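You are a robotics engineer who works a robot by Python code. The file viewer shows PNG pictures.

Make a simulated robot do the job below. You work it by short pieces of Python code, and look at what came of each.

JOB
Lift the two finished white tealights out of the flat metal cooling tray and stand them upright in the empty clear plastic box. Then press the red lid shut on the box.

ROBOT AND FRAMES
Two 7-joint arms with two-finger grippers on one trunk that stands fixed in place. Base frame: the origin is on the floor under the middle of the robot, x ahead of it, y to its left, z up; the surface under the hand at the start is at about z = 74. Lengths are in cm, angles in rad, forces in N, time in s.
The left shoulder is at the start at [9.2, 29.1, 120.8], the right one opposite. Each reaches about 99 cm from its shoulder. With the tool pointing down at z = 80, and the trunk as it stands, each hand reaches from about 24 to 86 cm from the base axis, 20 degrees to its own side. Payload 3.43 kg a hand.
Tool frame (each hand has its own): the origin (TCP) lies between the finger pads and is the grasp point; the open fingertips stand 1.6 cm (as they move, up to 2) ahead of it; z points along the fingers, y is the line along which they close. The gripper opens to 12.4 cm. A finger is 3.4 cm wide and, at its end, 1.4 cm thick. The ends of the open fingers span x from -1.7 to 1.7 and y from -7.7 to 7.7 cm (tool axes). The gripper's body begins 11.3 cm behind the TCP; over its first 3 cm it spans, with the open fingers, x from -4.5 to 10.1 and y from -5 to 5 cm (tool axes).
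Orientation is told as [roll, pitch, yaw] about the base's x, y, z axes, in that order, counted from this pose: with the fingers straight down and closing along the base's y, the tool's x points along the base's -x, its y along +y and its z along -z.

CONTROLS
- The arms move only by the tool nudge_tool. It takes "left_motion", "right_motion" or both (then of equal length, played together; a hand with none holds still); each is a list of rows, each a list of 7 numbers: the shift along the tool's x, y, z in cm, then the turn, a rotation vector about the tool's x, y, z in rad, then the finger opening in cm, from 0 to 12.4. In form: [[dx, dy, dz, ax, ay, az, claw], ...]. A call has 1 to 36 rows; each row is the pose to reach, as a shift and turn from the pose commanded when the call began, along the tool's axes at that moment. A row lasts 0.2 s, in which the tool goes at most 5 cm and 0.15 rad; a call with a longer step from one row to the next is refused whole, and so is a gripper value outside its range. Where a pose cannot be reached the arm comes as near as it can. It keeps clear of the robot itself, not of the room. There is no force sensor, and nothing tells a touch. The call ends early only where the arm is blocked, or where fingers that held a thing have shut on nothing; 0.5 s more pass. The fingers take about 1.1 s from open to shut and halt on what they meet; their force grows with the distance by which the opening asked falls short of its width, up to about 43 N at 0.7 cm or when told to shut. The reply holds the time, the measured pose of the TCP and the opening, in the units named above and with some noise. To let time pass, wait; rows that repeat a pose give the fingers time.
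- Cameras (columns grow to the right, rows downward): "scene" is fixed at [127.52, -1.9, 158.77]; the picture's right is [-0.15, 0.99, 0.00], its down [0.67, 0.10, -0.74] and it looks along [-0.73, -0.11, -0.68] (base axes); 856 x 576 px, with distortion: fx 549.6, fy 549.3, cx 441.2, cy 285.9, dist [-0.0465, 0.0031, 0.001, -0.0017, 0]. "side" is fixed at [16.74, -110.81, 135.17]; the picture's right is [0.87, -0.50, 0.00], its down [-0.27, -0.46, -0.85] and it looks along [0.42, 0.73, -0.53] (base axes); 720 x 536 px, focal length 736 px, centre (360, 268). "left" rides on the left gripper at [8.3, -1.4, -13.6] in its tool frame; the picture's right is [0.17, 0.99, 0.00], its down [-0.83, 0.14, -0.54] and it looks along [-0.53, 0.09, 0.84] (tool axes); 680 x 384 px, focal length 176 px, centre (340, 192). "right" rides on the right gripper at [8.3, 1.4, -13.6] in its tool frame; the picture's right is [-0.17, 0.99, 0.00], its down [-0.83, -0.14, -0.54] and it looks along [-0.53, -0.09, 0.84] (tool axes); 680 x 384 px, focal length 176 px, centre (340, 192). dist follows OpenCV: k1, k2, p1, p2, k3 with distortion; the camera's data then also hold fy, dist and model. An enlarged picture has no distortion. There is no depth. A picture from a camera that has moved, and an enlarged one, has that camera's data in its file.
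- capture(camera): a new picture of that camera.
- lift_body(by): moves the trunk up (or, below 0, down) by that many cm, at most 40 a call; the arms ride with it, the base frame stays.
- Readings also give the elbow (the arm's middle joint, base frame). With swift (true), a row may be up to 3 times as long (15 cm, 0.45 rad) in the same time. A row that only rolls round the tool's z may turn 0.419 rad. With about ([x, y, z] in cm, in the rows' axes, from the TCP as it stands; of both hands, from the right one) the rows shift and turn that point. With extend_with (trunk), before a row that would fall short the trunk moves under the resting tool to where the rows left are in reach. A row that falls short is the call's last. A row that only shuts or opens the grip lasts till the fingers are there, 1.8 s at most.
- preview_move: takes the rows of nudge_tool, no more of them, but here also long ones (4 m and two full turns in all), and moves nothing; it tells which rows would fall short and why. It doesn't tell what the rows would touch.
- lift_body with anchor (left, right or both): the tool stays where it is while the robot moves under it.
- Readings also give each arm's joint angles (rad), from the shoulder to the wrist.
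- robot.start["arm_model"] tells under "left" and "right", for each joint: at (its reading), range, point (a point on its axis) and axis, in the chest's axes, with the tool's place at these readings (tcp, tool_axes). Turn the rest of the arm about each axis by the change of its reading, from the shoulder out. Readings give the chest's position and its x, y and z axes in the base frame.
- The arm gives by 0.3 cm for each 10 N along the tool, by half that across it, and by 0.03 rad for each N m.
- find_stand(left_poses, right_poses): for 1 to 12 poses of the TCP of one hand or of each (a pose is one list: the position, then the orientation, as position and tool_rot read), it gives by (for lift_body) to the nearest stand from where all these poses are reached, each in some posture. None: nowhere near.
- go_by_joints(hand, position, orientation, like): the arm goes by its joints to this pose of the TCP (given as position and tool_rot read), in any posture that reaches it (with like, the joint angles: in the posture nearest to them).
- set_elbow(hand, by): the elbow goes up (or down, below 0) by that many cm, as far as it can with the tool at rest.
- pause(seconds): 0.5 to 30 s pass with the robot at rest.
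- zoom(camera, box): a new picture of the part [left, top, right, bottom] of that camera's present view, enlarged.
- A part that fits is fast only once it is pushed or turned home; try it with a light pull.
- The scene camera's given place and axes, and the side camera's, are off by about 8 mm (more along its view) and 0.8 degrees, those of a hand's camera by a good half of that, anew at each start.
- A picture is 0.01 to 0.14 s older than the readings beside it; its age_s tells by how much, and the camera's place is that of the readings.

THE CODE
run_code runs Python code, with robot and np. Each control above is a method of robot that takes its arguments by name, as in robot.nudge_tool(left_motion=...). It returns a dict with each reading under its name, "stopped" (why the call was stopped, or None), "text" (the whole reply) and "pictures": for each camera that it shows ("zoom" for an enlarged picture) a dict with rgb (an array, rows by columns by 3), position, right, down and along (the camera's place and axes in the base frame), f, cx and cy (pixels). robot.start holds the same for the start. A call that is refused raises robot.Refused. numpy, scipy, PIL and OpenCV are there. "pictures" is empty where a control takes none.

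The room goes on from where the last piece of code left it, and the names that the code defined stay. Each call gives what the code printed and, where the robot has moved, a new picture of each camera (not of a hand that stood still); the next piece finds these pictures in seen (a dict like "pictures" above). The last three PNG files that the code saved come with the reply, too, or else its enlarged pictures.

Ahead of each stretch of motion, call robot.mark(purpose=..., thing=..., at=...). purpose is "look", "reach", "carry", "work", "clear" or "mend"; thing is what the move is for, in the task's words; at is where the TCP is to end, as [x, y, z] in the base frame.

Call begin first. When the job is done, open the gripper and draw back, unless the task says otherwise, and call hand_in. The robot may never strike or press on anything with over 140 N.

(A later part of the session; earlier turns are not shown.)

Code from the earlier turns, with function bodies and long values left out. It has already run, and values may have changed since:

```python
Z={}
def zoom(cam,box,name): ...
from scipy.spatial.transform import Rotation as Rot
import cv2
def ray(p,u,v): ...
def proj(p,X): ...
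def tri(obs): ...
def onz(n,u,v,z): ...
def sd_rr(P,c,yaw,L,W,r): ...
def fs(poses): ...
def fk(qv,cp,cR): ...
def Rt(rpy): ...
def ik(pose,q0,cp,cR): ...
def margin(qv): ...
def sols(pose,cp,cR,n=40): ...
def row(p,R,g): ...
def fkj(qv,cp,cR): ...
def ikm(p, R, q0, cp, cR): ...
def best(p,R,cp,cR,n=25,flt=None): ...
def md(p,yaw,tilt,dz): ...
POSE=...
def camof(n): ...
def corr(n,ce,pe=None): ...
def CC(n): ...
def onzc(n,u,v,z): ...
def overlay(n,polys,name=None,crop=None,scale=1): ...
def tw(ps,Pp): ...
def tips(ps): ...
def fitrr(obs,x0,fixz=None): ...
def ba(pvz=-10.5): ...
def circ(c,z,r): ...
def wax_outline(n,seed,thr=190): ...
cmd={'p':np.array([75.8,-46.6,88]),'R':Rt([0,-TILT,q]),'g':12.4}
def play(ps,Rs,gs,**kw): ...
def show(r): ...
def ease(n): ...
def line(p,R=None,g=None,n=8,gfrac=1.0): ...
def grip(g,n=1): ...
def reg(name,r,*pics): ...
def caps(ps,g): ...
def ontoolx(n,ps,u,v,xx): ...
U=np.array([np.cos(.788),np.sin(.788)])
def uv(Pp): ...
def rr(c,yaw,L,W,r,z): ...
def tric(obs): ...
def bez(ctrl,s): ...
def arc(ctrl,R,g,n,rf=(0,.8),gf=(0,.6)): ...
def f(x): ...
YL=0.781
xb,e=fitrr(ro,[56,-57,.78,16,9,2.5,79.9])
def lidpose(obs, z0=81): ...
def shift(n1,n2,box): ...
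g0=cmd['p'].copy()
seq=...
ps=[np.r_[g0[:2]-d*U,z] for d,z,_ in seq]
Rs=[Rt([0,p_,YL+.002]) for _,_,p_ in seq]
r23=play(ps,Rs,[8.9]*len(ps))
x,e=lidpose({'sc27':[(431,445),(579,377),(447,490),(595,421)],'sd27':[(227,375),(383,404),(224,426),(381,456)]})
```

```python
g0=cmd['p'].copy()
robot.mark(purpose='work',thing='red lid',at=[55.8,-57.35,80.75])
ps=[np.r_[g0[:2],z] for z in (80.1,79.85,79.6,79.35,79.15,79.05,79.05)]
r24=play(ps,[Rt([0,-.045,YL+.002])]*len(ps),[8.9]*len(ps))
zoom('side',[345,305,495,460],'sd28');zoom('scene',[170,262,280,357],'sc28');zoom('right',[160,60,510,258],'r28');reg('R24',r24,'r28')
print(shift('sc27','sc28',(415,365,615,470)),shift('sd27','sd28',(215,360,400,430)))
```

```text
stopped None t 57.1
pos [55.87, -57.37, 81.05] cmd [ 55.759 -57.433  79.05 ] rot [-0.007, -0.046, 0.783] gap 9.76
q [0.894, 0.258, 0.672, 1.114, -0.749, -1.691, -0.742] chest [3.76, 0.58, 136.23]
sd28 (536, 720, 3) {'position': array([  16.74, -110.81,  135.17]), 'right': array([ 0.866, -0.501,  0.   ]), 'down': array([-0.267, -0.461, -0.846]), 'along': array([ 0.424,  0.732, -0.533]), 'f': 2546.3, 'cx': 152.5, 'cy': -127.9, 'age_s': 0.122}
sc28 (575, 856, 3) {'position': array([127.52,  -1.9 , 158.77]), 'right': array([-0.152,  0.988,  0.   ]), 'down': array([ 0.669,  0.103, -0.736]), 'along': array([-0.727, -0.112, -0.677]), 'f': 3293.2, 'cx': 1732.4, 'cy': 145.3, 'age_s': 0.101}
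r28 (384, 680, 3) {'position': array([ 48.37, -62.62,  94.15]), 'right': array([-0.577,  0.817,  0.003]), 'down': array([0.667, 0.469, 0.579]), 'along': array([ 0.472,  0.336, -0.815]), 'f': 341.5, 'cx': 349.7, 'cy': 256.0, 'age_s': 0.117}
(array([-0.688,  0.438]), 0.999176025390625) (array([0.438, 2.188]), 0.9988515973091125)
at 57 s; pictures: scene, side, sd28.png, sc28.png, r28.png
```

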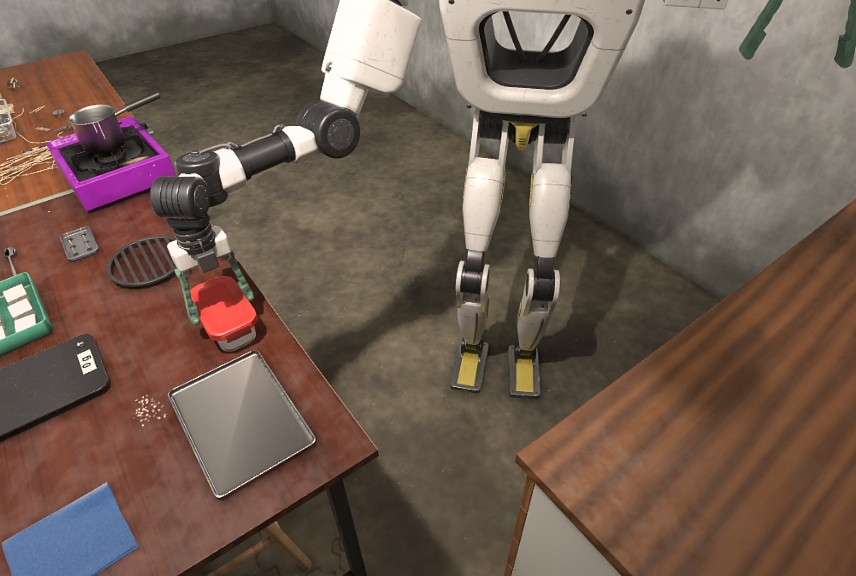

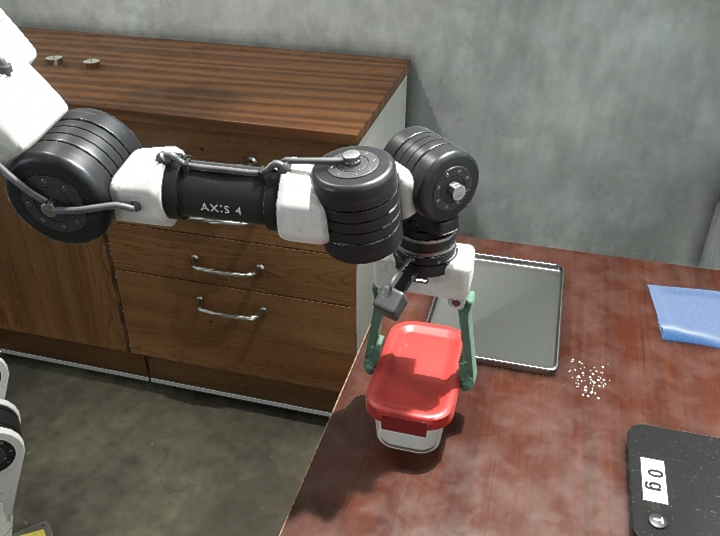

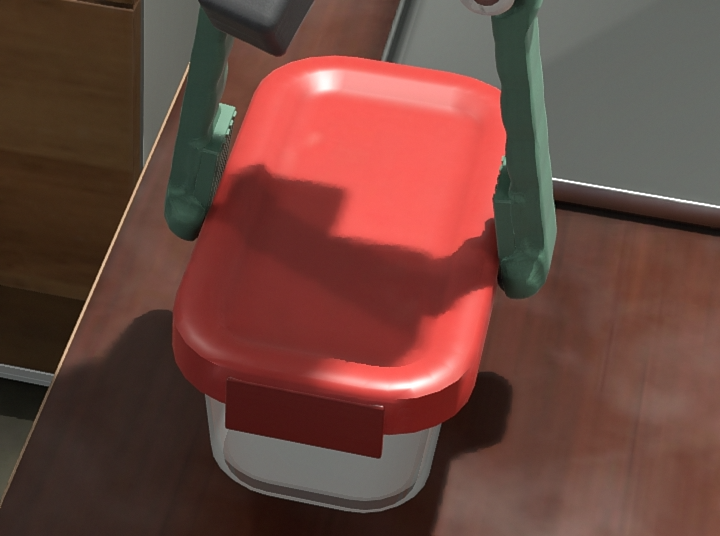

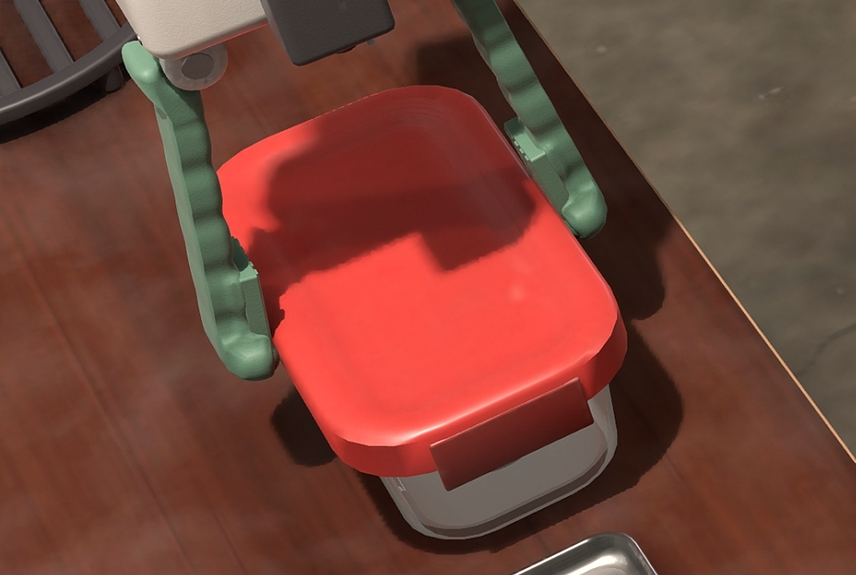

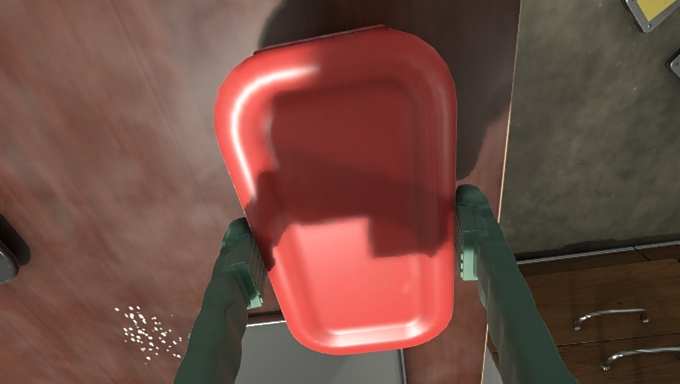

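```python
g0=cmd['p'].copy()
robot.mark(purpose='work',thing='red lid',at=[55.8,-57.35,81.8])
ps=[np.r_[g0[:2],z] for z in (79.6,80.2,80.7,81.05,81.3,81.55,81.7)]
r25=play(ps,[cmd['R']]*len(ps),[8.9]*len(ps))
zoom('side',[345,305,495,460],'sd29');zoom('scene',[170,262,280,357],'sc29');zoom('left',[5,60,118,140],'l29')
print('lid',shift('sc28','sc29',(415,365,615,470)),shift('sd28','sd29',(215,360,400,430)))
```

```text
stopped None t 58.8
pos [55.68, -57.37, 81.97] cmd [ 55.759 -57.433  81.7  ] rot [-0.006, -0.047, 0.783] gap 9.76
q [0.895, 0.234, 0.703, 1.166, -0.763, -1.738, -0.747] chest [4.21, 0.04, 136.09]
sd29 (536, 720, 3) {'position': array([  16.74, -110.81,  135.17]), 'right': array([ 0.866, -0.501,  0.   ]), 'down': array([-0.267, -0.461, -0.846]), 'along': array([ 0.424,  0.732, -0.533]), 'f': 2546.3, 'cx': 152.5, 'cy': -127.9, 'age_s': 0.128}
sc29 (575, 856, 3) {'position': array([127.52,  -1.9 , 158.77]), 'right': array([-0.152,  0.988,  0.   ]), 'down': array([ 0.669,  0.103, -0.736]), 'along': array([-0.727, -0.112, -0.677]), 'f': 3293.2, 'cx': 1732.4, 'cy': 145.3, 'age_s': 0.106}
l29 (384, 680, 3) {'position': array([ 32.37,  35.73, 144.66]), 'right': array([-0.164,  0.986, -0.002]), 'down': array([0.831, 0.14 , 0.538]), 'along': array([ 0.531,  0.087, -0.843]), 'f': 845.1, 'cx': 1632.0, 'cy': 633.6, 'age_s': 0.105}
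lid (array([-12.312, -12.312]), 0.9343105554580688) (array([  4.688, -12.312]), 0.9085877537727356)
at 59 s; pictures: scene, right, left, side, sd29.png, sc29.png, l29.png
```

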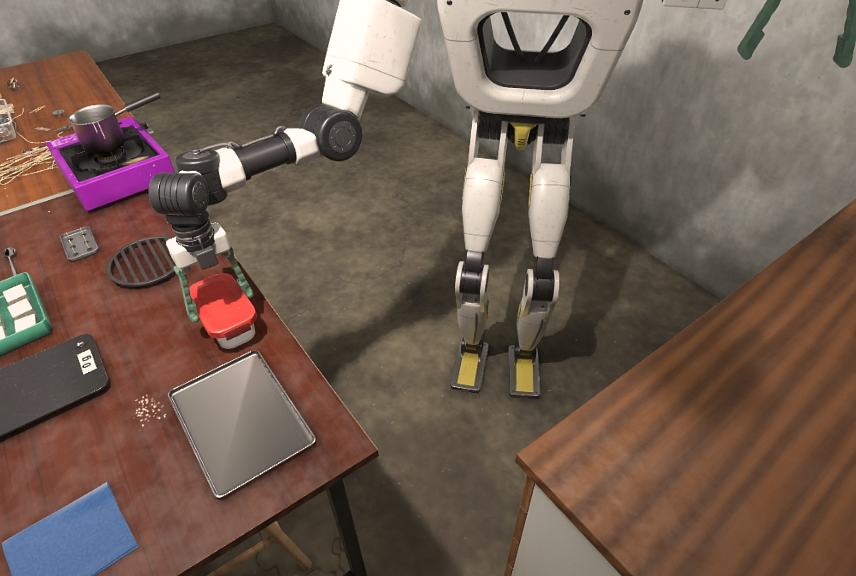

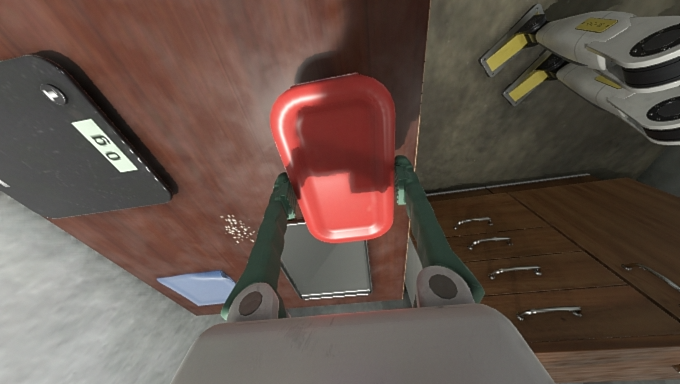

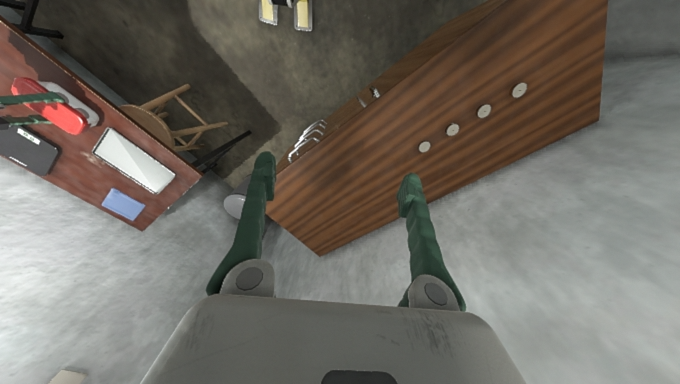

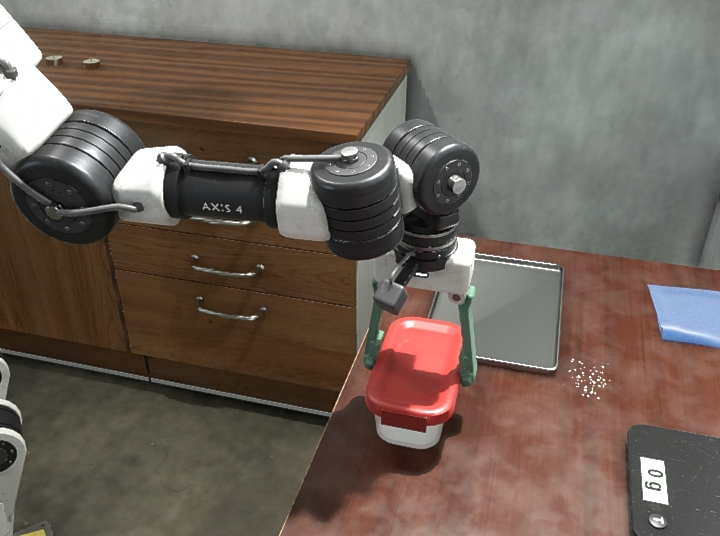

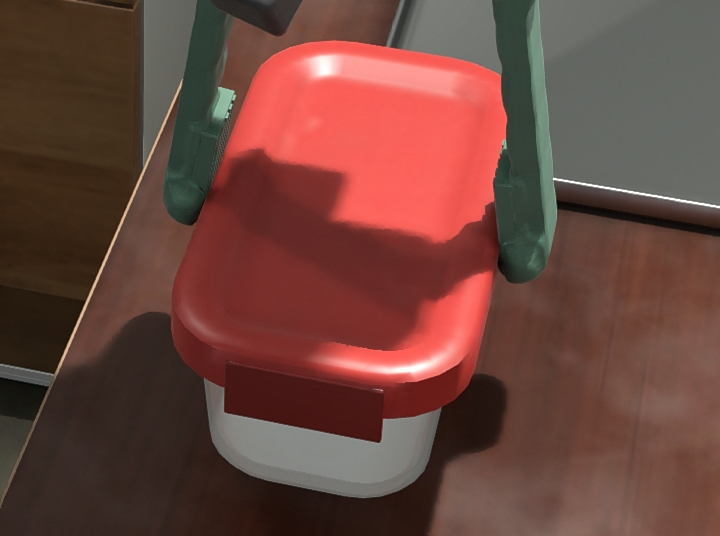

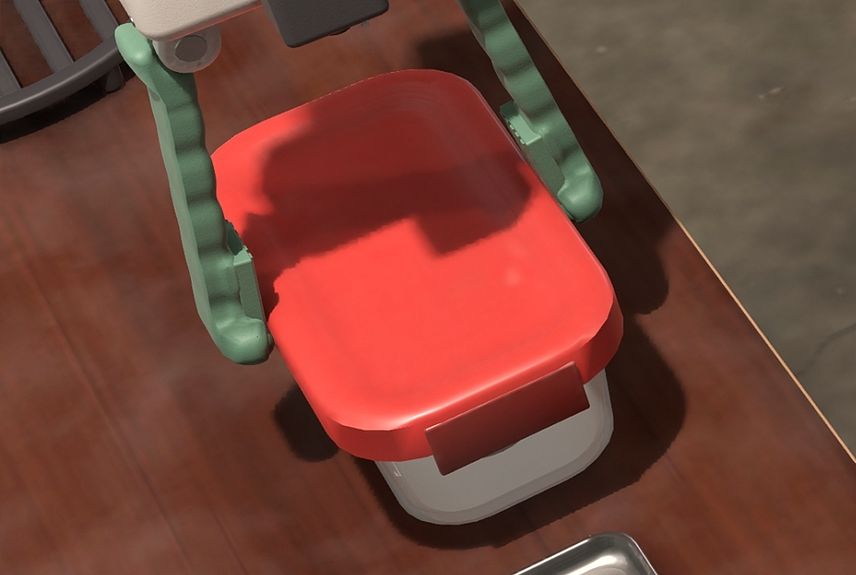

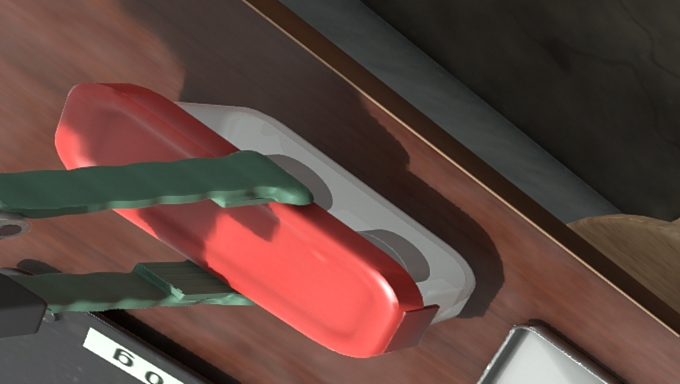

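```python
g0=cmd['p'].copy()
robot.mark(purpose='carry',thing='clear plastic box with its red lid',at=[55.8,-57.35,81.05])
ps=[np.r_[g0[:2],z] for z in (81.5,81.2,80.95,80.75)]
r26=play(ps,[cmd['R']]*len(ps),[8.9]*len(ps))
g0=cmd['p'].copy();E=g0+[0,0,8.0]
Rend=Rot.from_rotvec(np.r_[-U*.08,0]).as_matrix()@cmd['R']
ps2,Rs2,_=line(E,Rend,n=7)
ps=[g0]*4+ps2;Rs=[cmd['R']]*4+Rs2;gs=[12.4]*len(ps)
pv_=robot.preview_move(right_motion=[[float(v) for v in row(p,R,g)] for p,R,g in zip(ps,Rs,gs)])['text'];print(pv_)
if pv_.startswith('every') and r26['right_position'][2]<81.25:
    robot.mark(purpose='clear',thing='red lid',at=E.tolist())
    r27=play(ps,Rs,gs)
zoom('side',[345,305,495,460],'sd30');zoom('scene',[170,262,280,357],'sc30');zoom('left',[5,60,118,140],'l30')
print('lid',shift('sc28','sc30',(415,365,615,470)),shift('sd28','sd30',(215,360,400,430)),'box',shift('sc28','sc30',(400,495,600,545)),shift('sd28','sd30',(205,465,440,520)))
```

```text
stopped None t 59.9
pos [55.88, -57.37, 81.08] cmd [ 55.759 -57.433  80.75 ] rot [-0.007, -0.047, 0.782] gap 9.76
q [0.888, 0.246, 0.684, 1.141, -0.754, -1.707, -0.742] chest [4.15, 0.05, 136.18]
every row is in reach
stopped None t 63.0
pos [55.74, -57.52, 88.8] cmd [ 55.759 -57.433  88.75 ] rot [-0.076, -0.047, 0.785] gap 12.44
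q [0.937, 0.15, 0.789, 1.395, -0.794, -1.911, -0.798] chest [4.16, -0.04, 136.21]
sd30 (536, 720, 3) {'position': array([  16.74, -110.81,  135.17]), 'right': array([ 0.866, -0.501,  0.   ]), 'down': array([-0.267, -0.461, -0.846]), 'along': array([ 0.424,  0.732, -0.533]), 'f': 2546.3, 'cx': 152.5, 'cy': -127.9, 'age_s': 0.108}
sc30 (575, 856, 3) {'position': array([127.52,  -1.9 , 158.77]), 'right': array([-0.152,  0.988,  0.   ]), 'down': array([ 0.669,  0.103, -0.736]), 'along': array([-0.727, -0.112, -0.677]), 'f': 3293.2, 'cx': 1732.4, 'cy': 145.3, 'age_s': 0.12}
l30 (384, 680, 3) {'position': array([ 32.37,  35.75, 144.61]), 'right': array([-0.164,  0.986, -0.002]), 'down': array([0.832, 0.14 , 0.537]), 'along': array([ 0.53 ,  0.087, -0.843]), 'f': 845.1, 'cx': 1632.0, 'cy': 633.6, 'age_s': 0.118}
lid (array([-0.688, -0.438]), 0.9993318319320679) (array([ 0.312, -0.312]), 0.9807068705558777) box (array([-0.438, -0.312]), 0.9893501400947571) (array([ 0.438, -0.188]), 0.9963657855987549)
at 63 s; pictures: scene, right, side, sd30.png, sc30.png, l30.png
```

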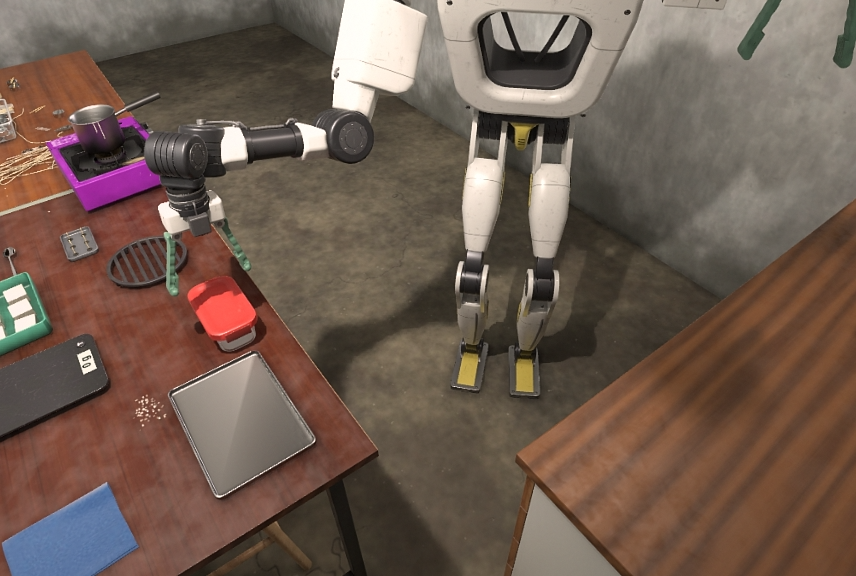

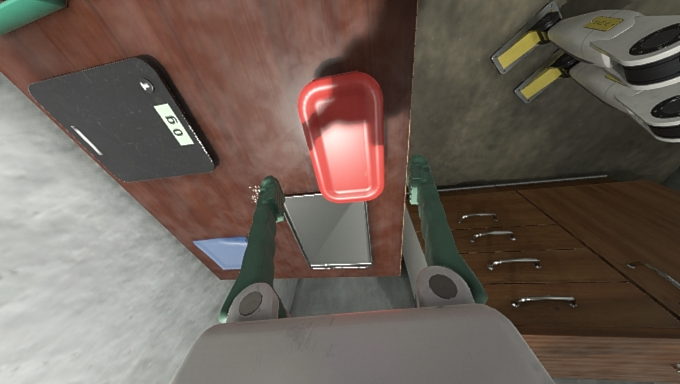

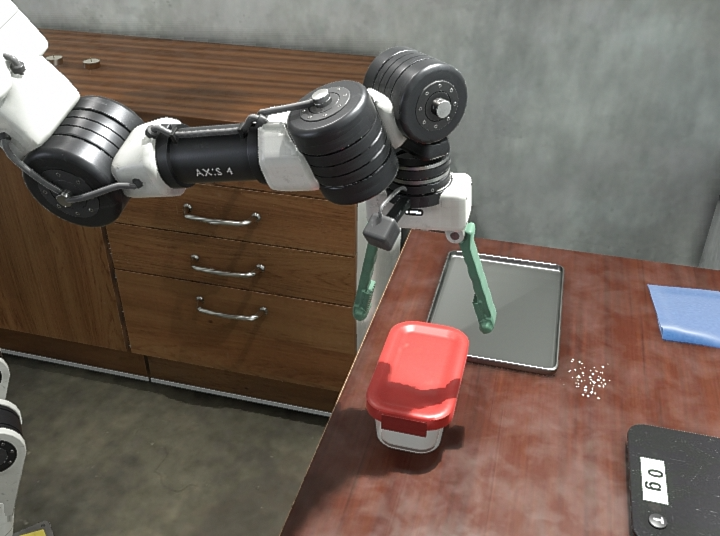

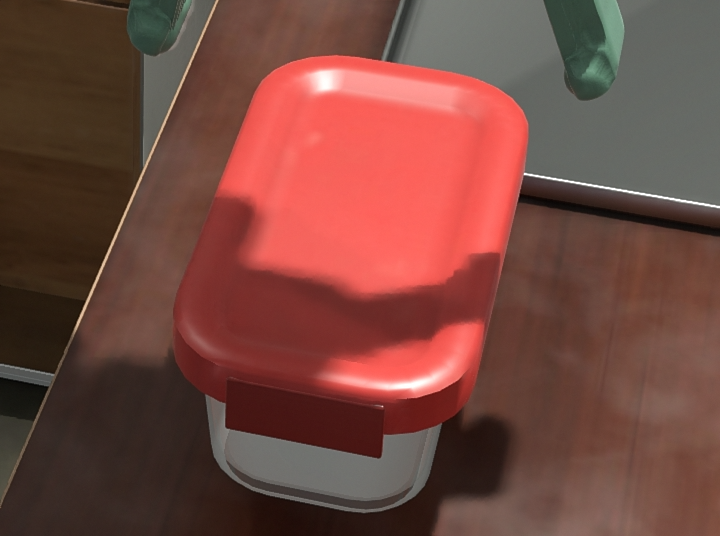

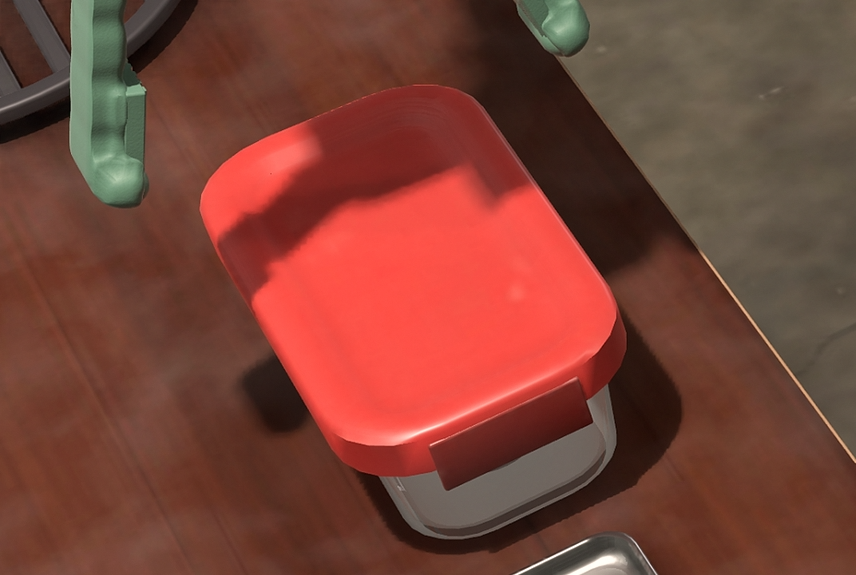

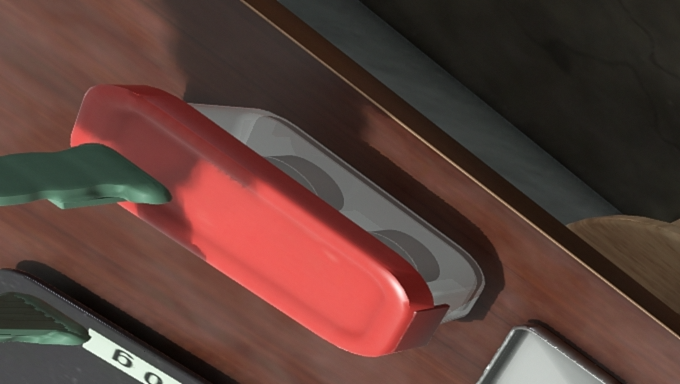

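Request:
hand_in()

```text
Handed in.
```

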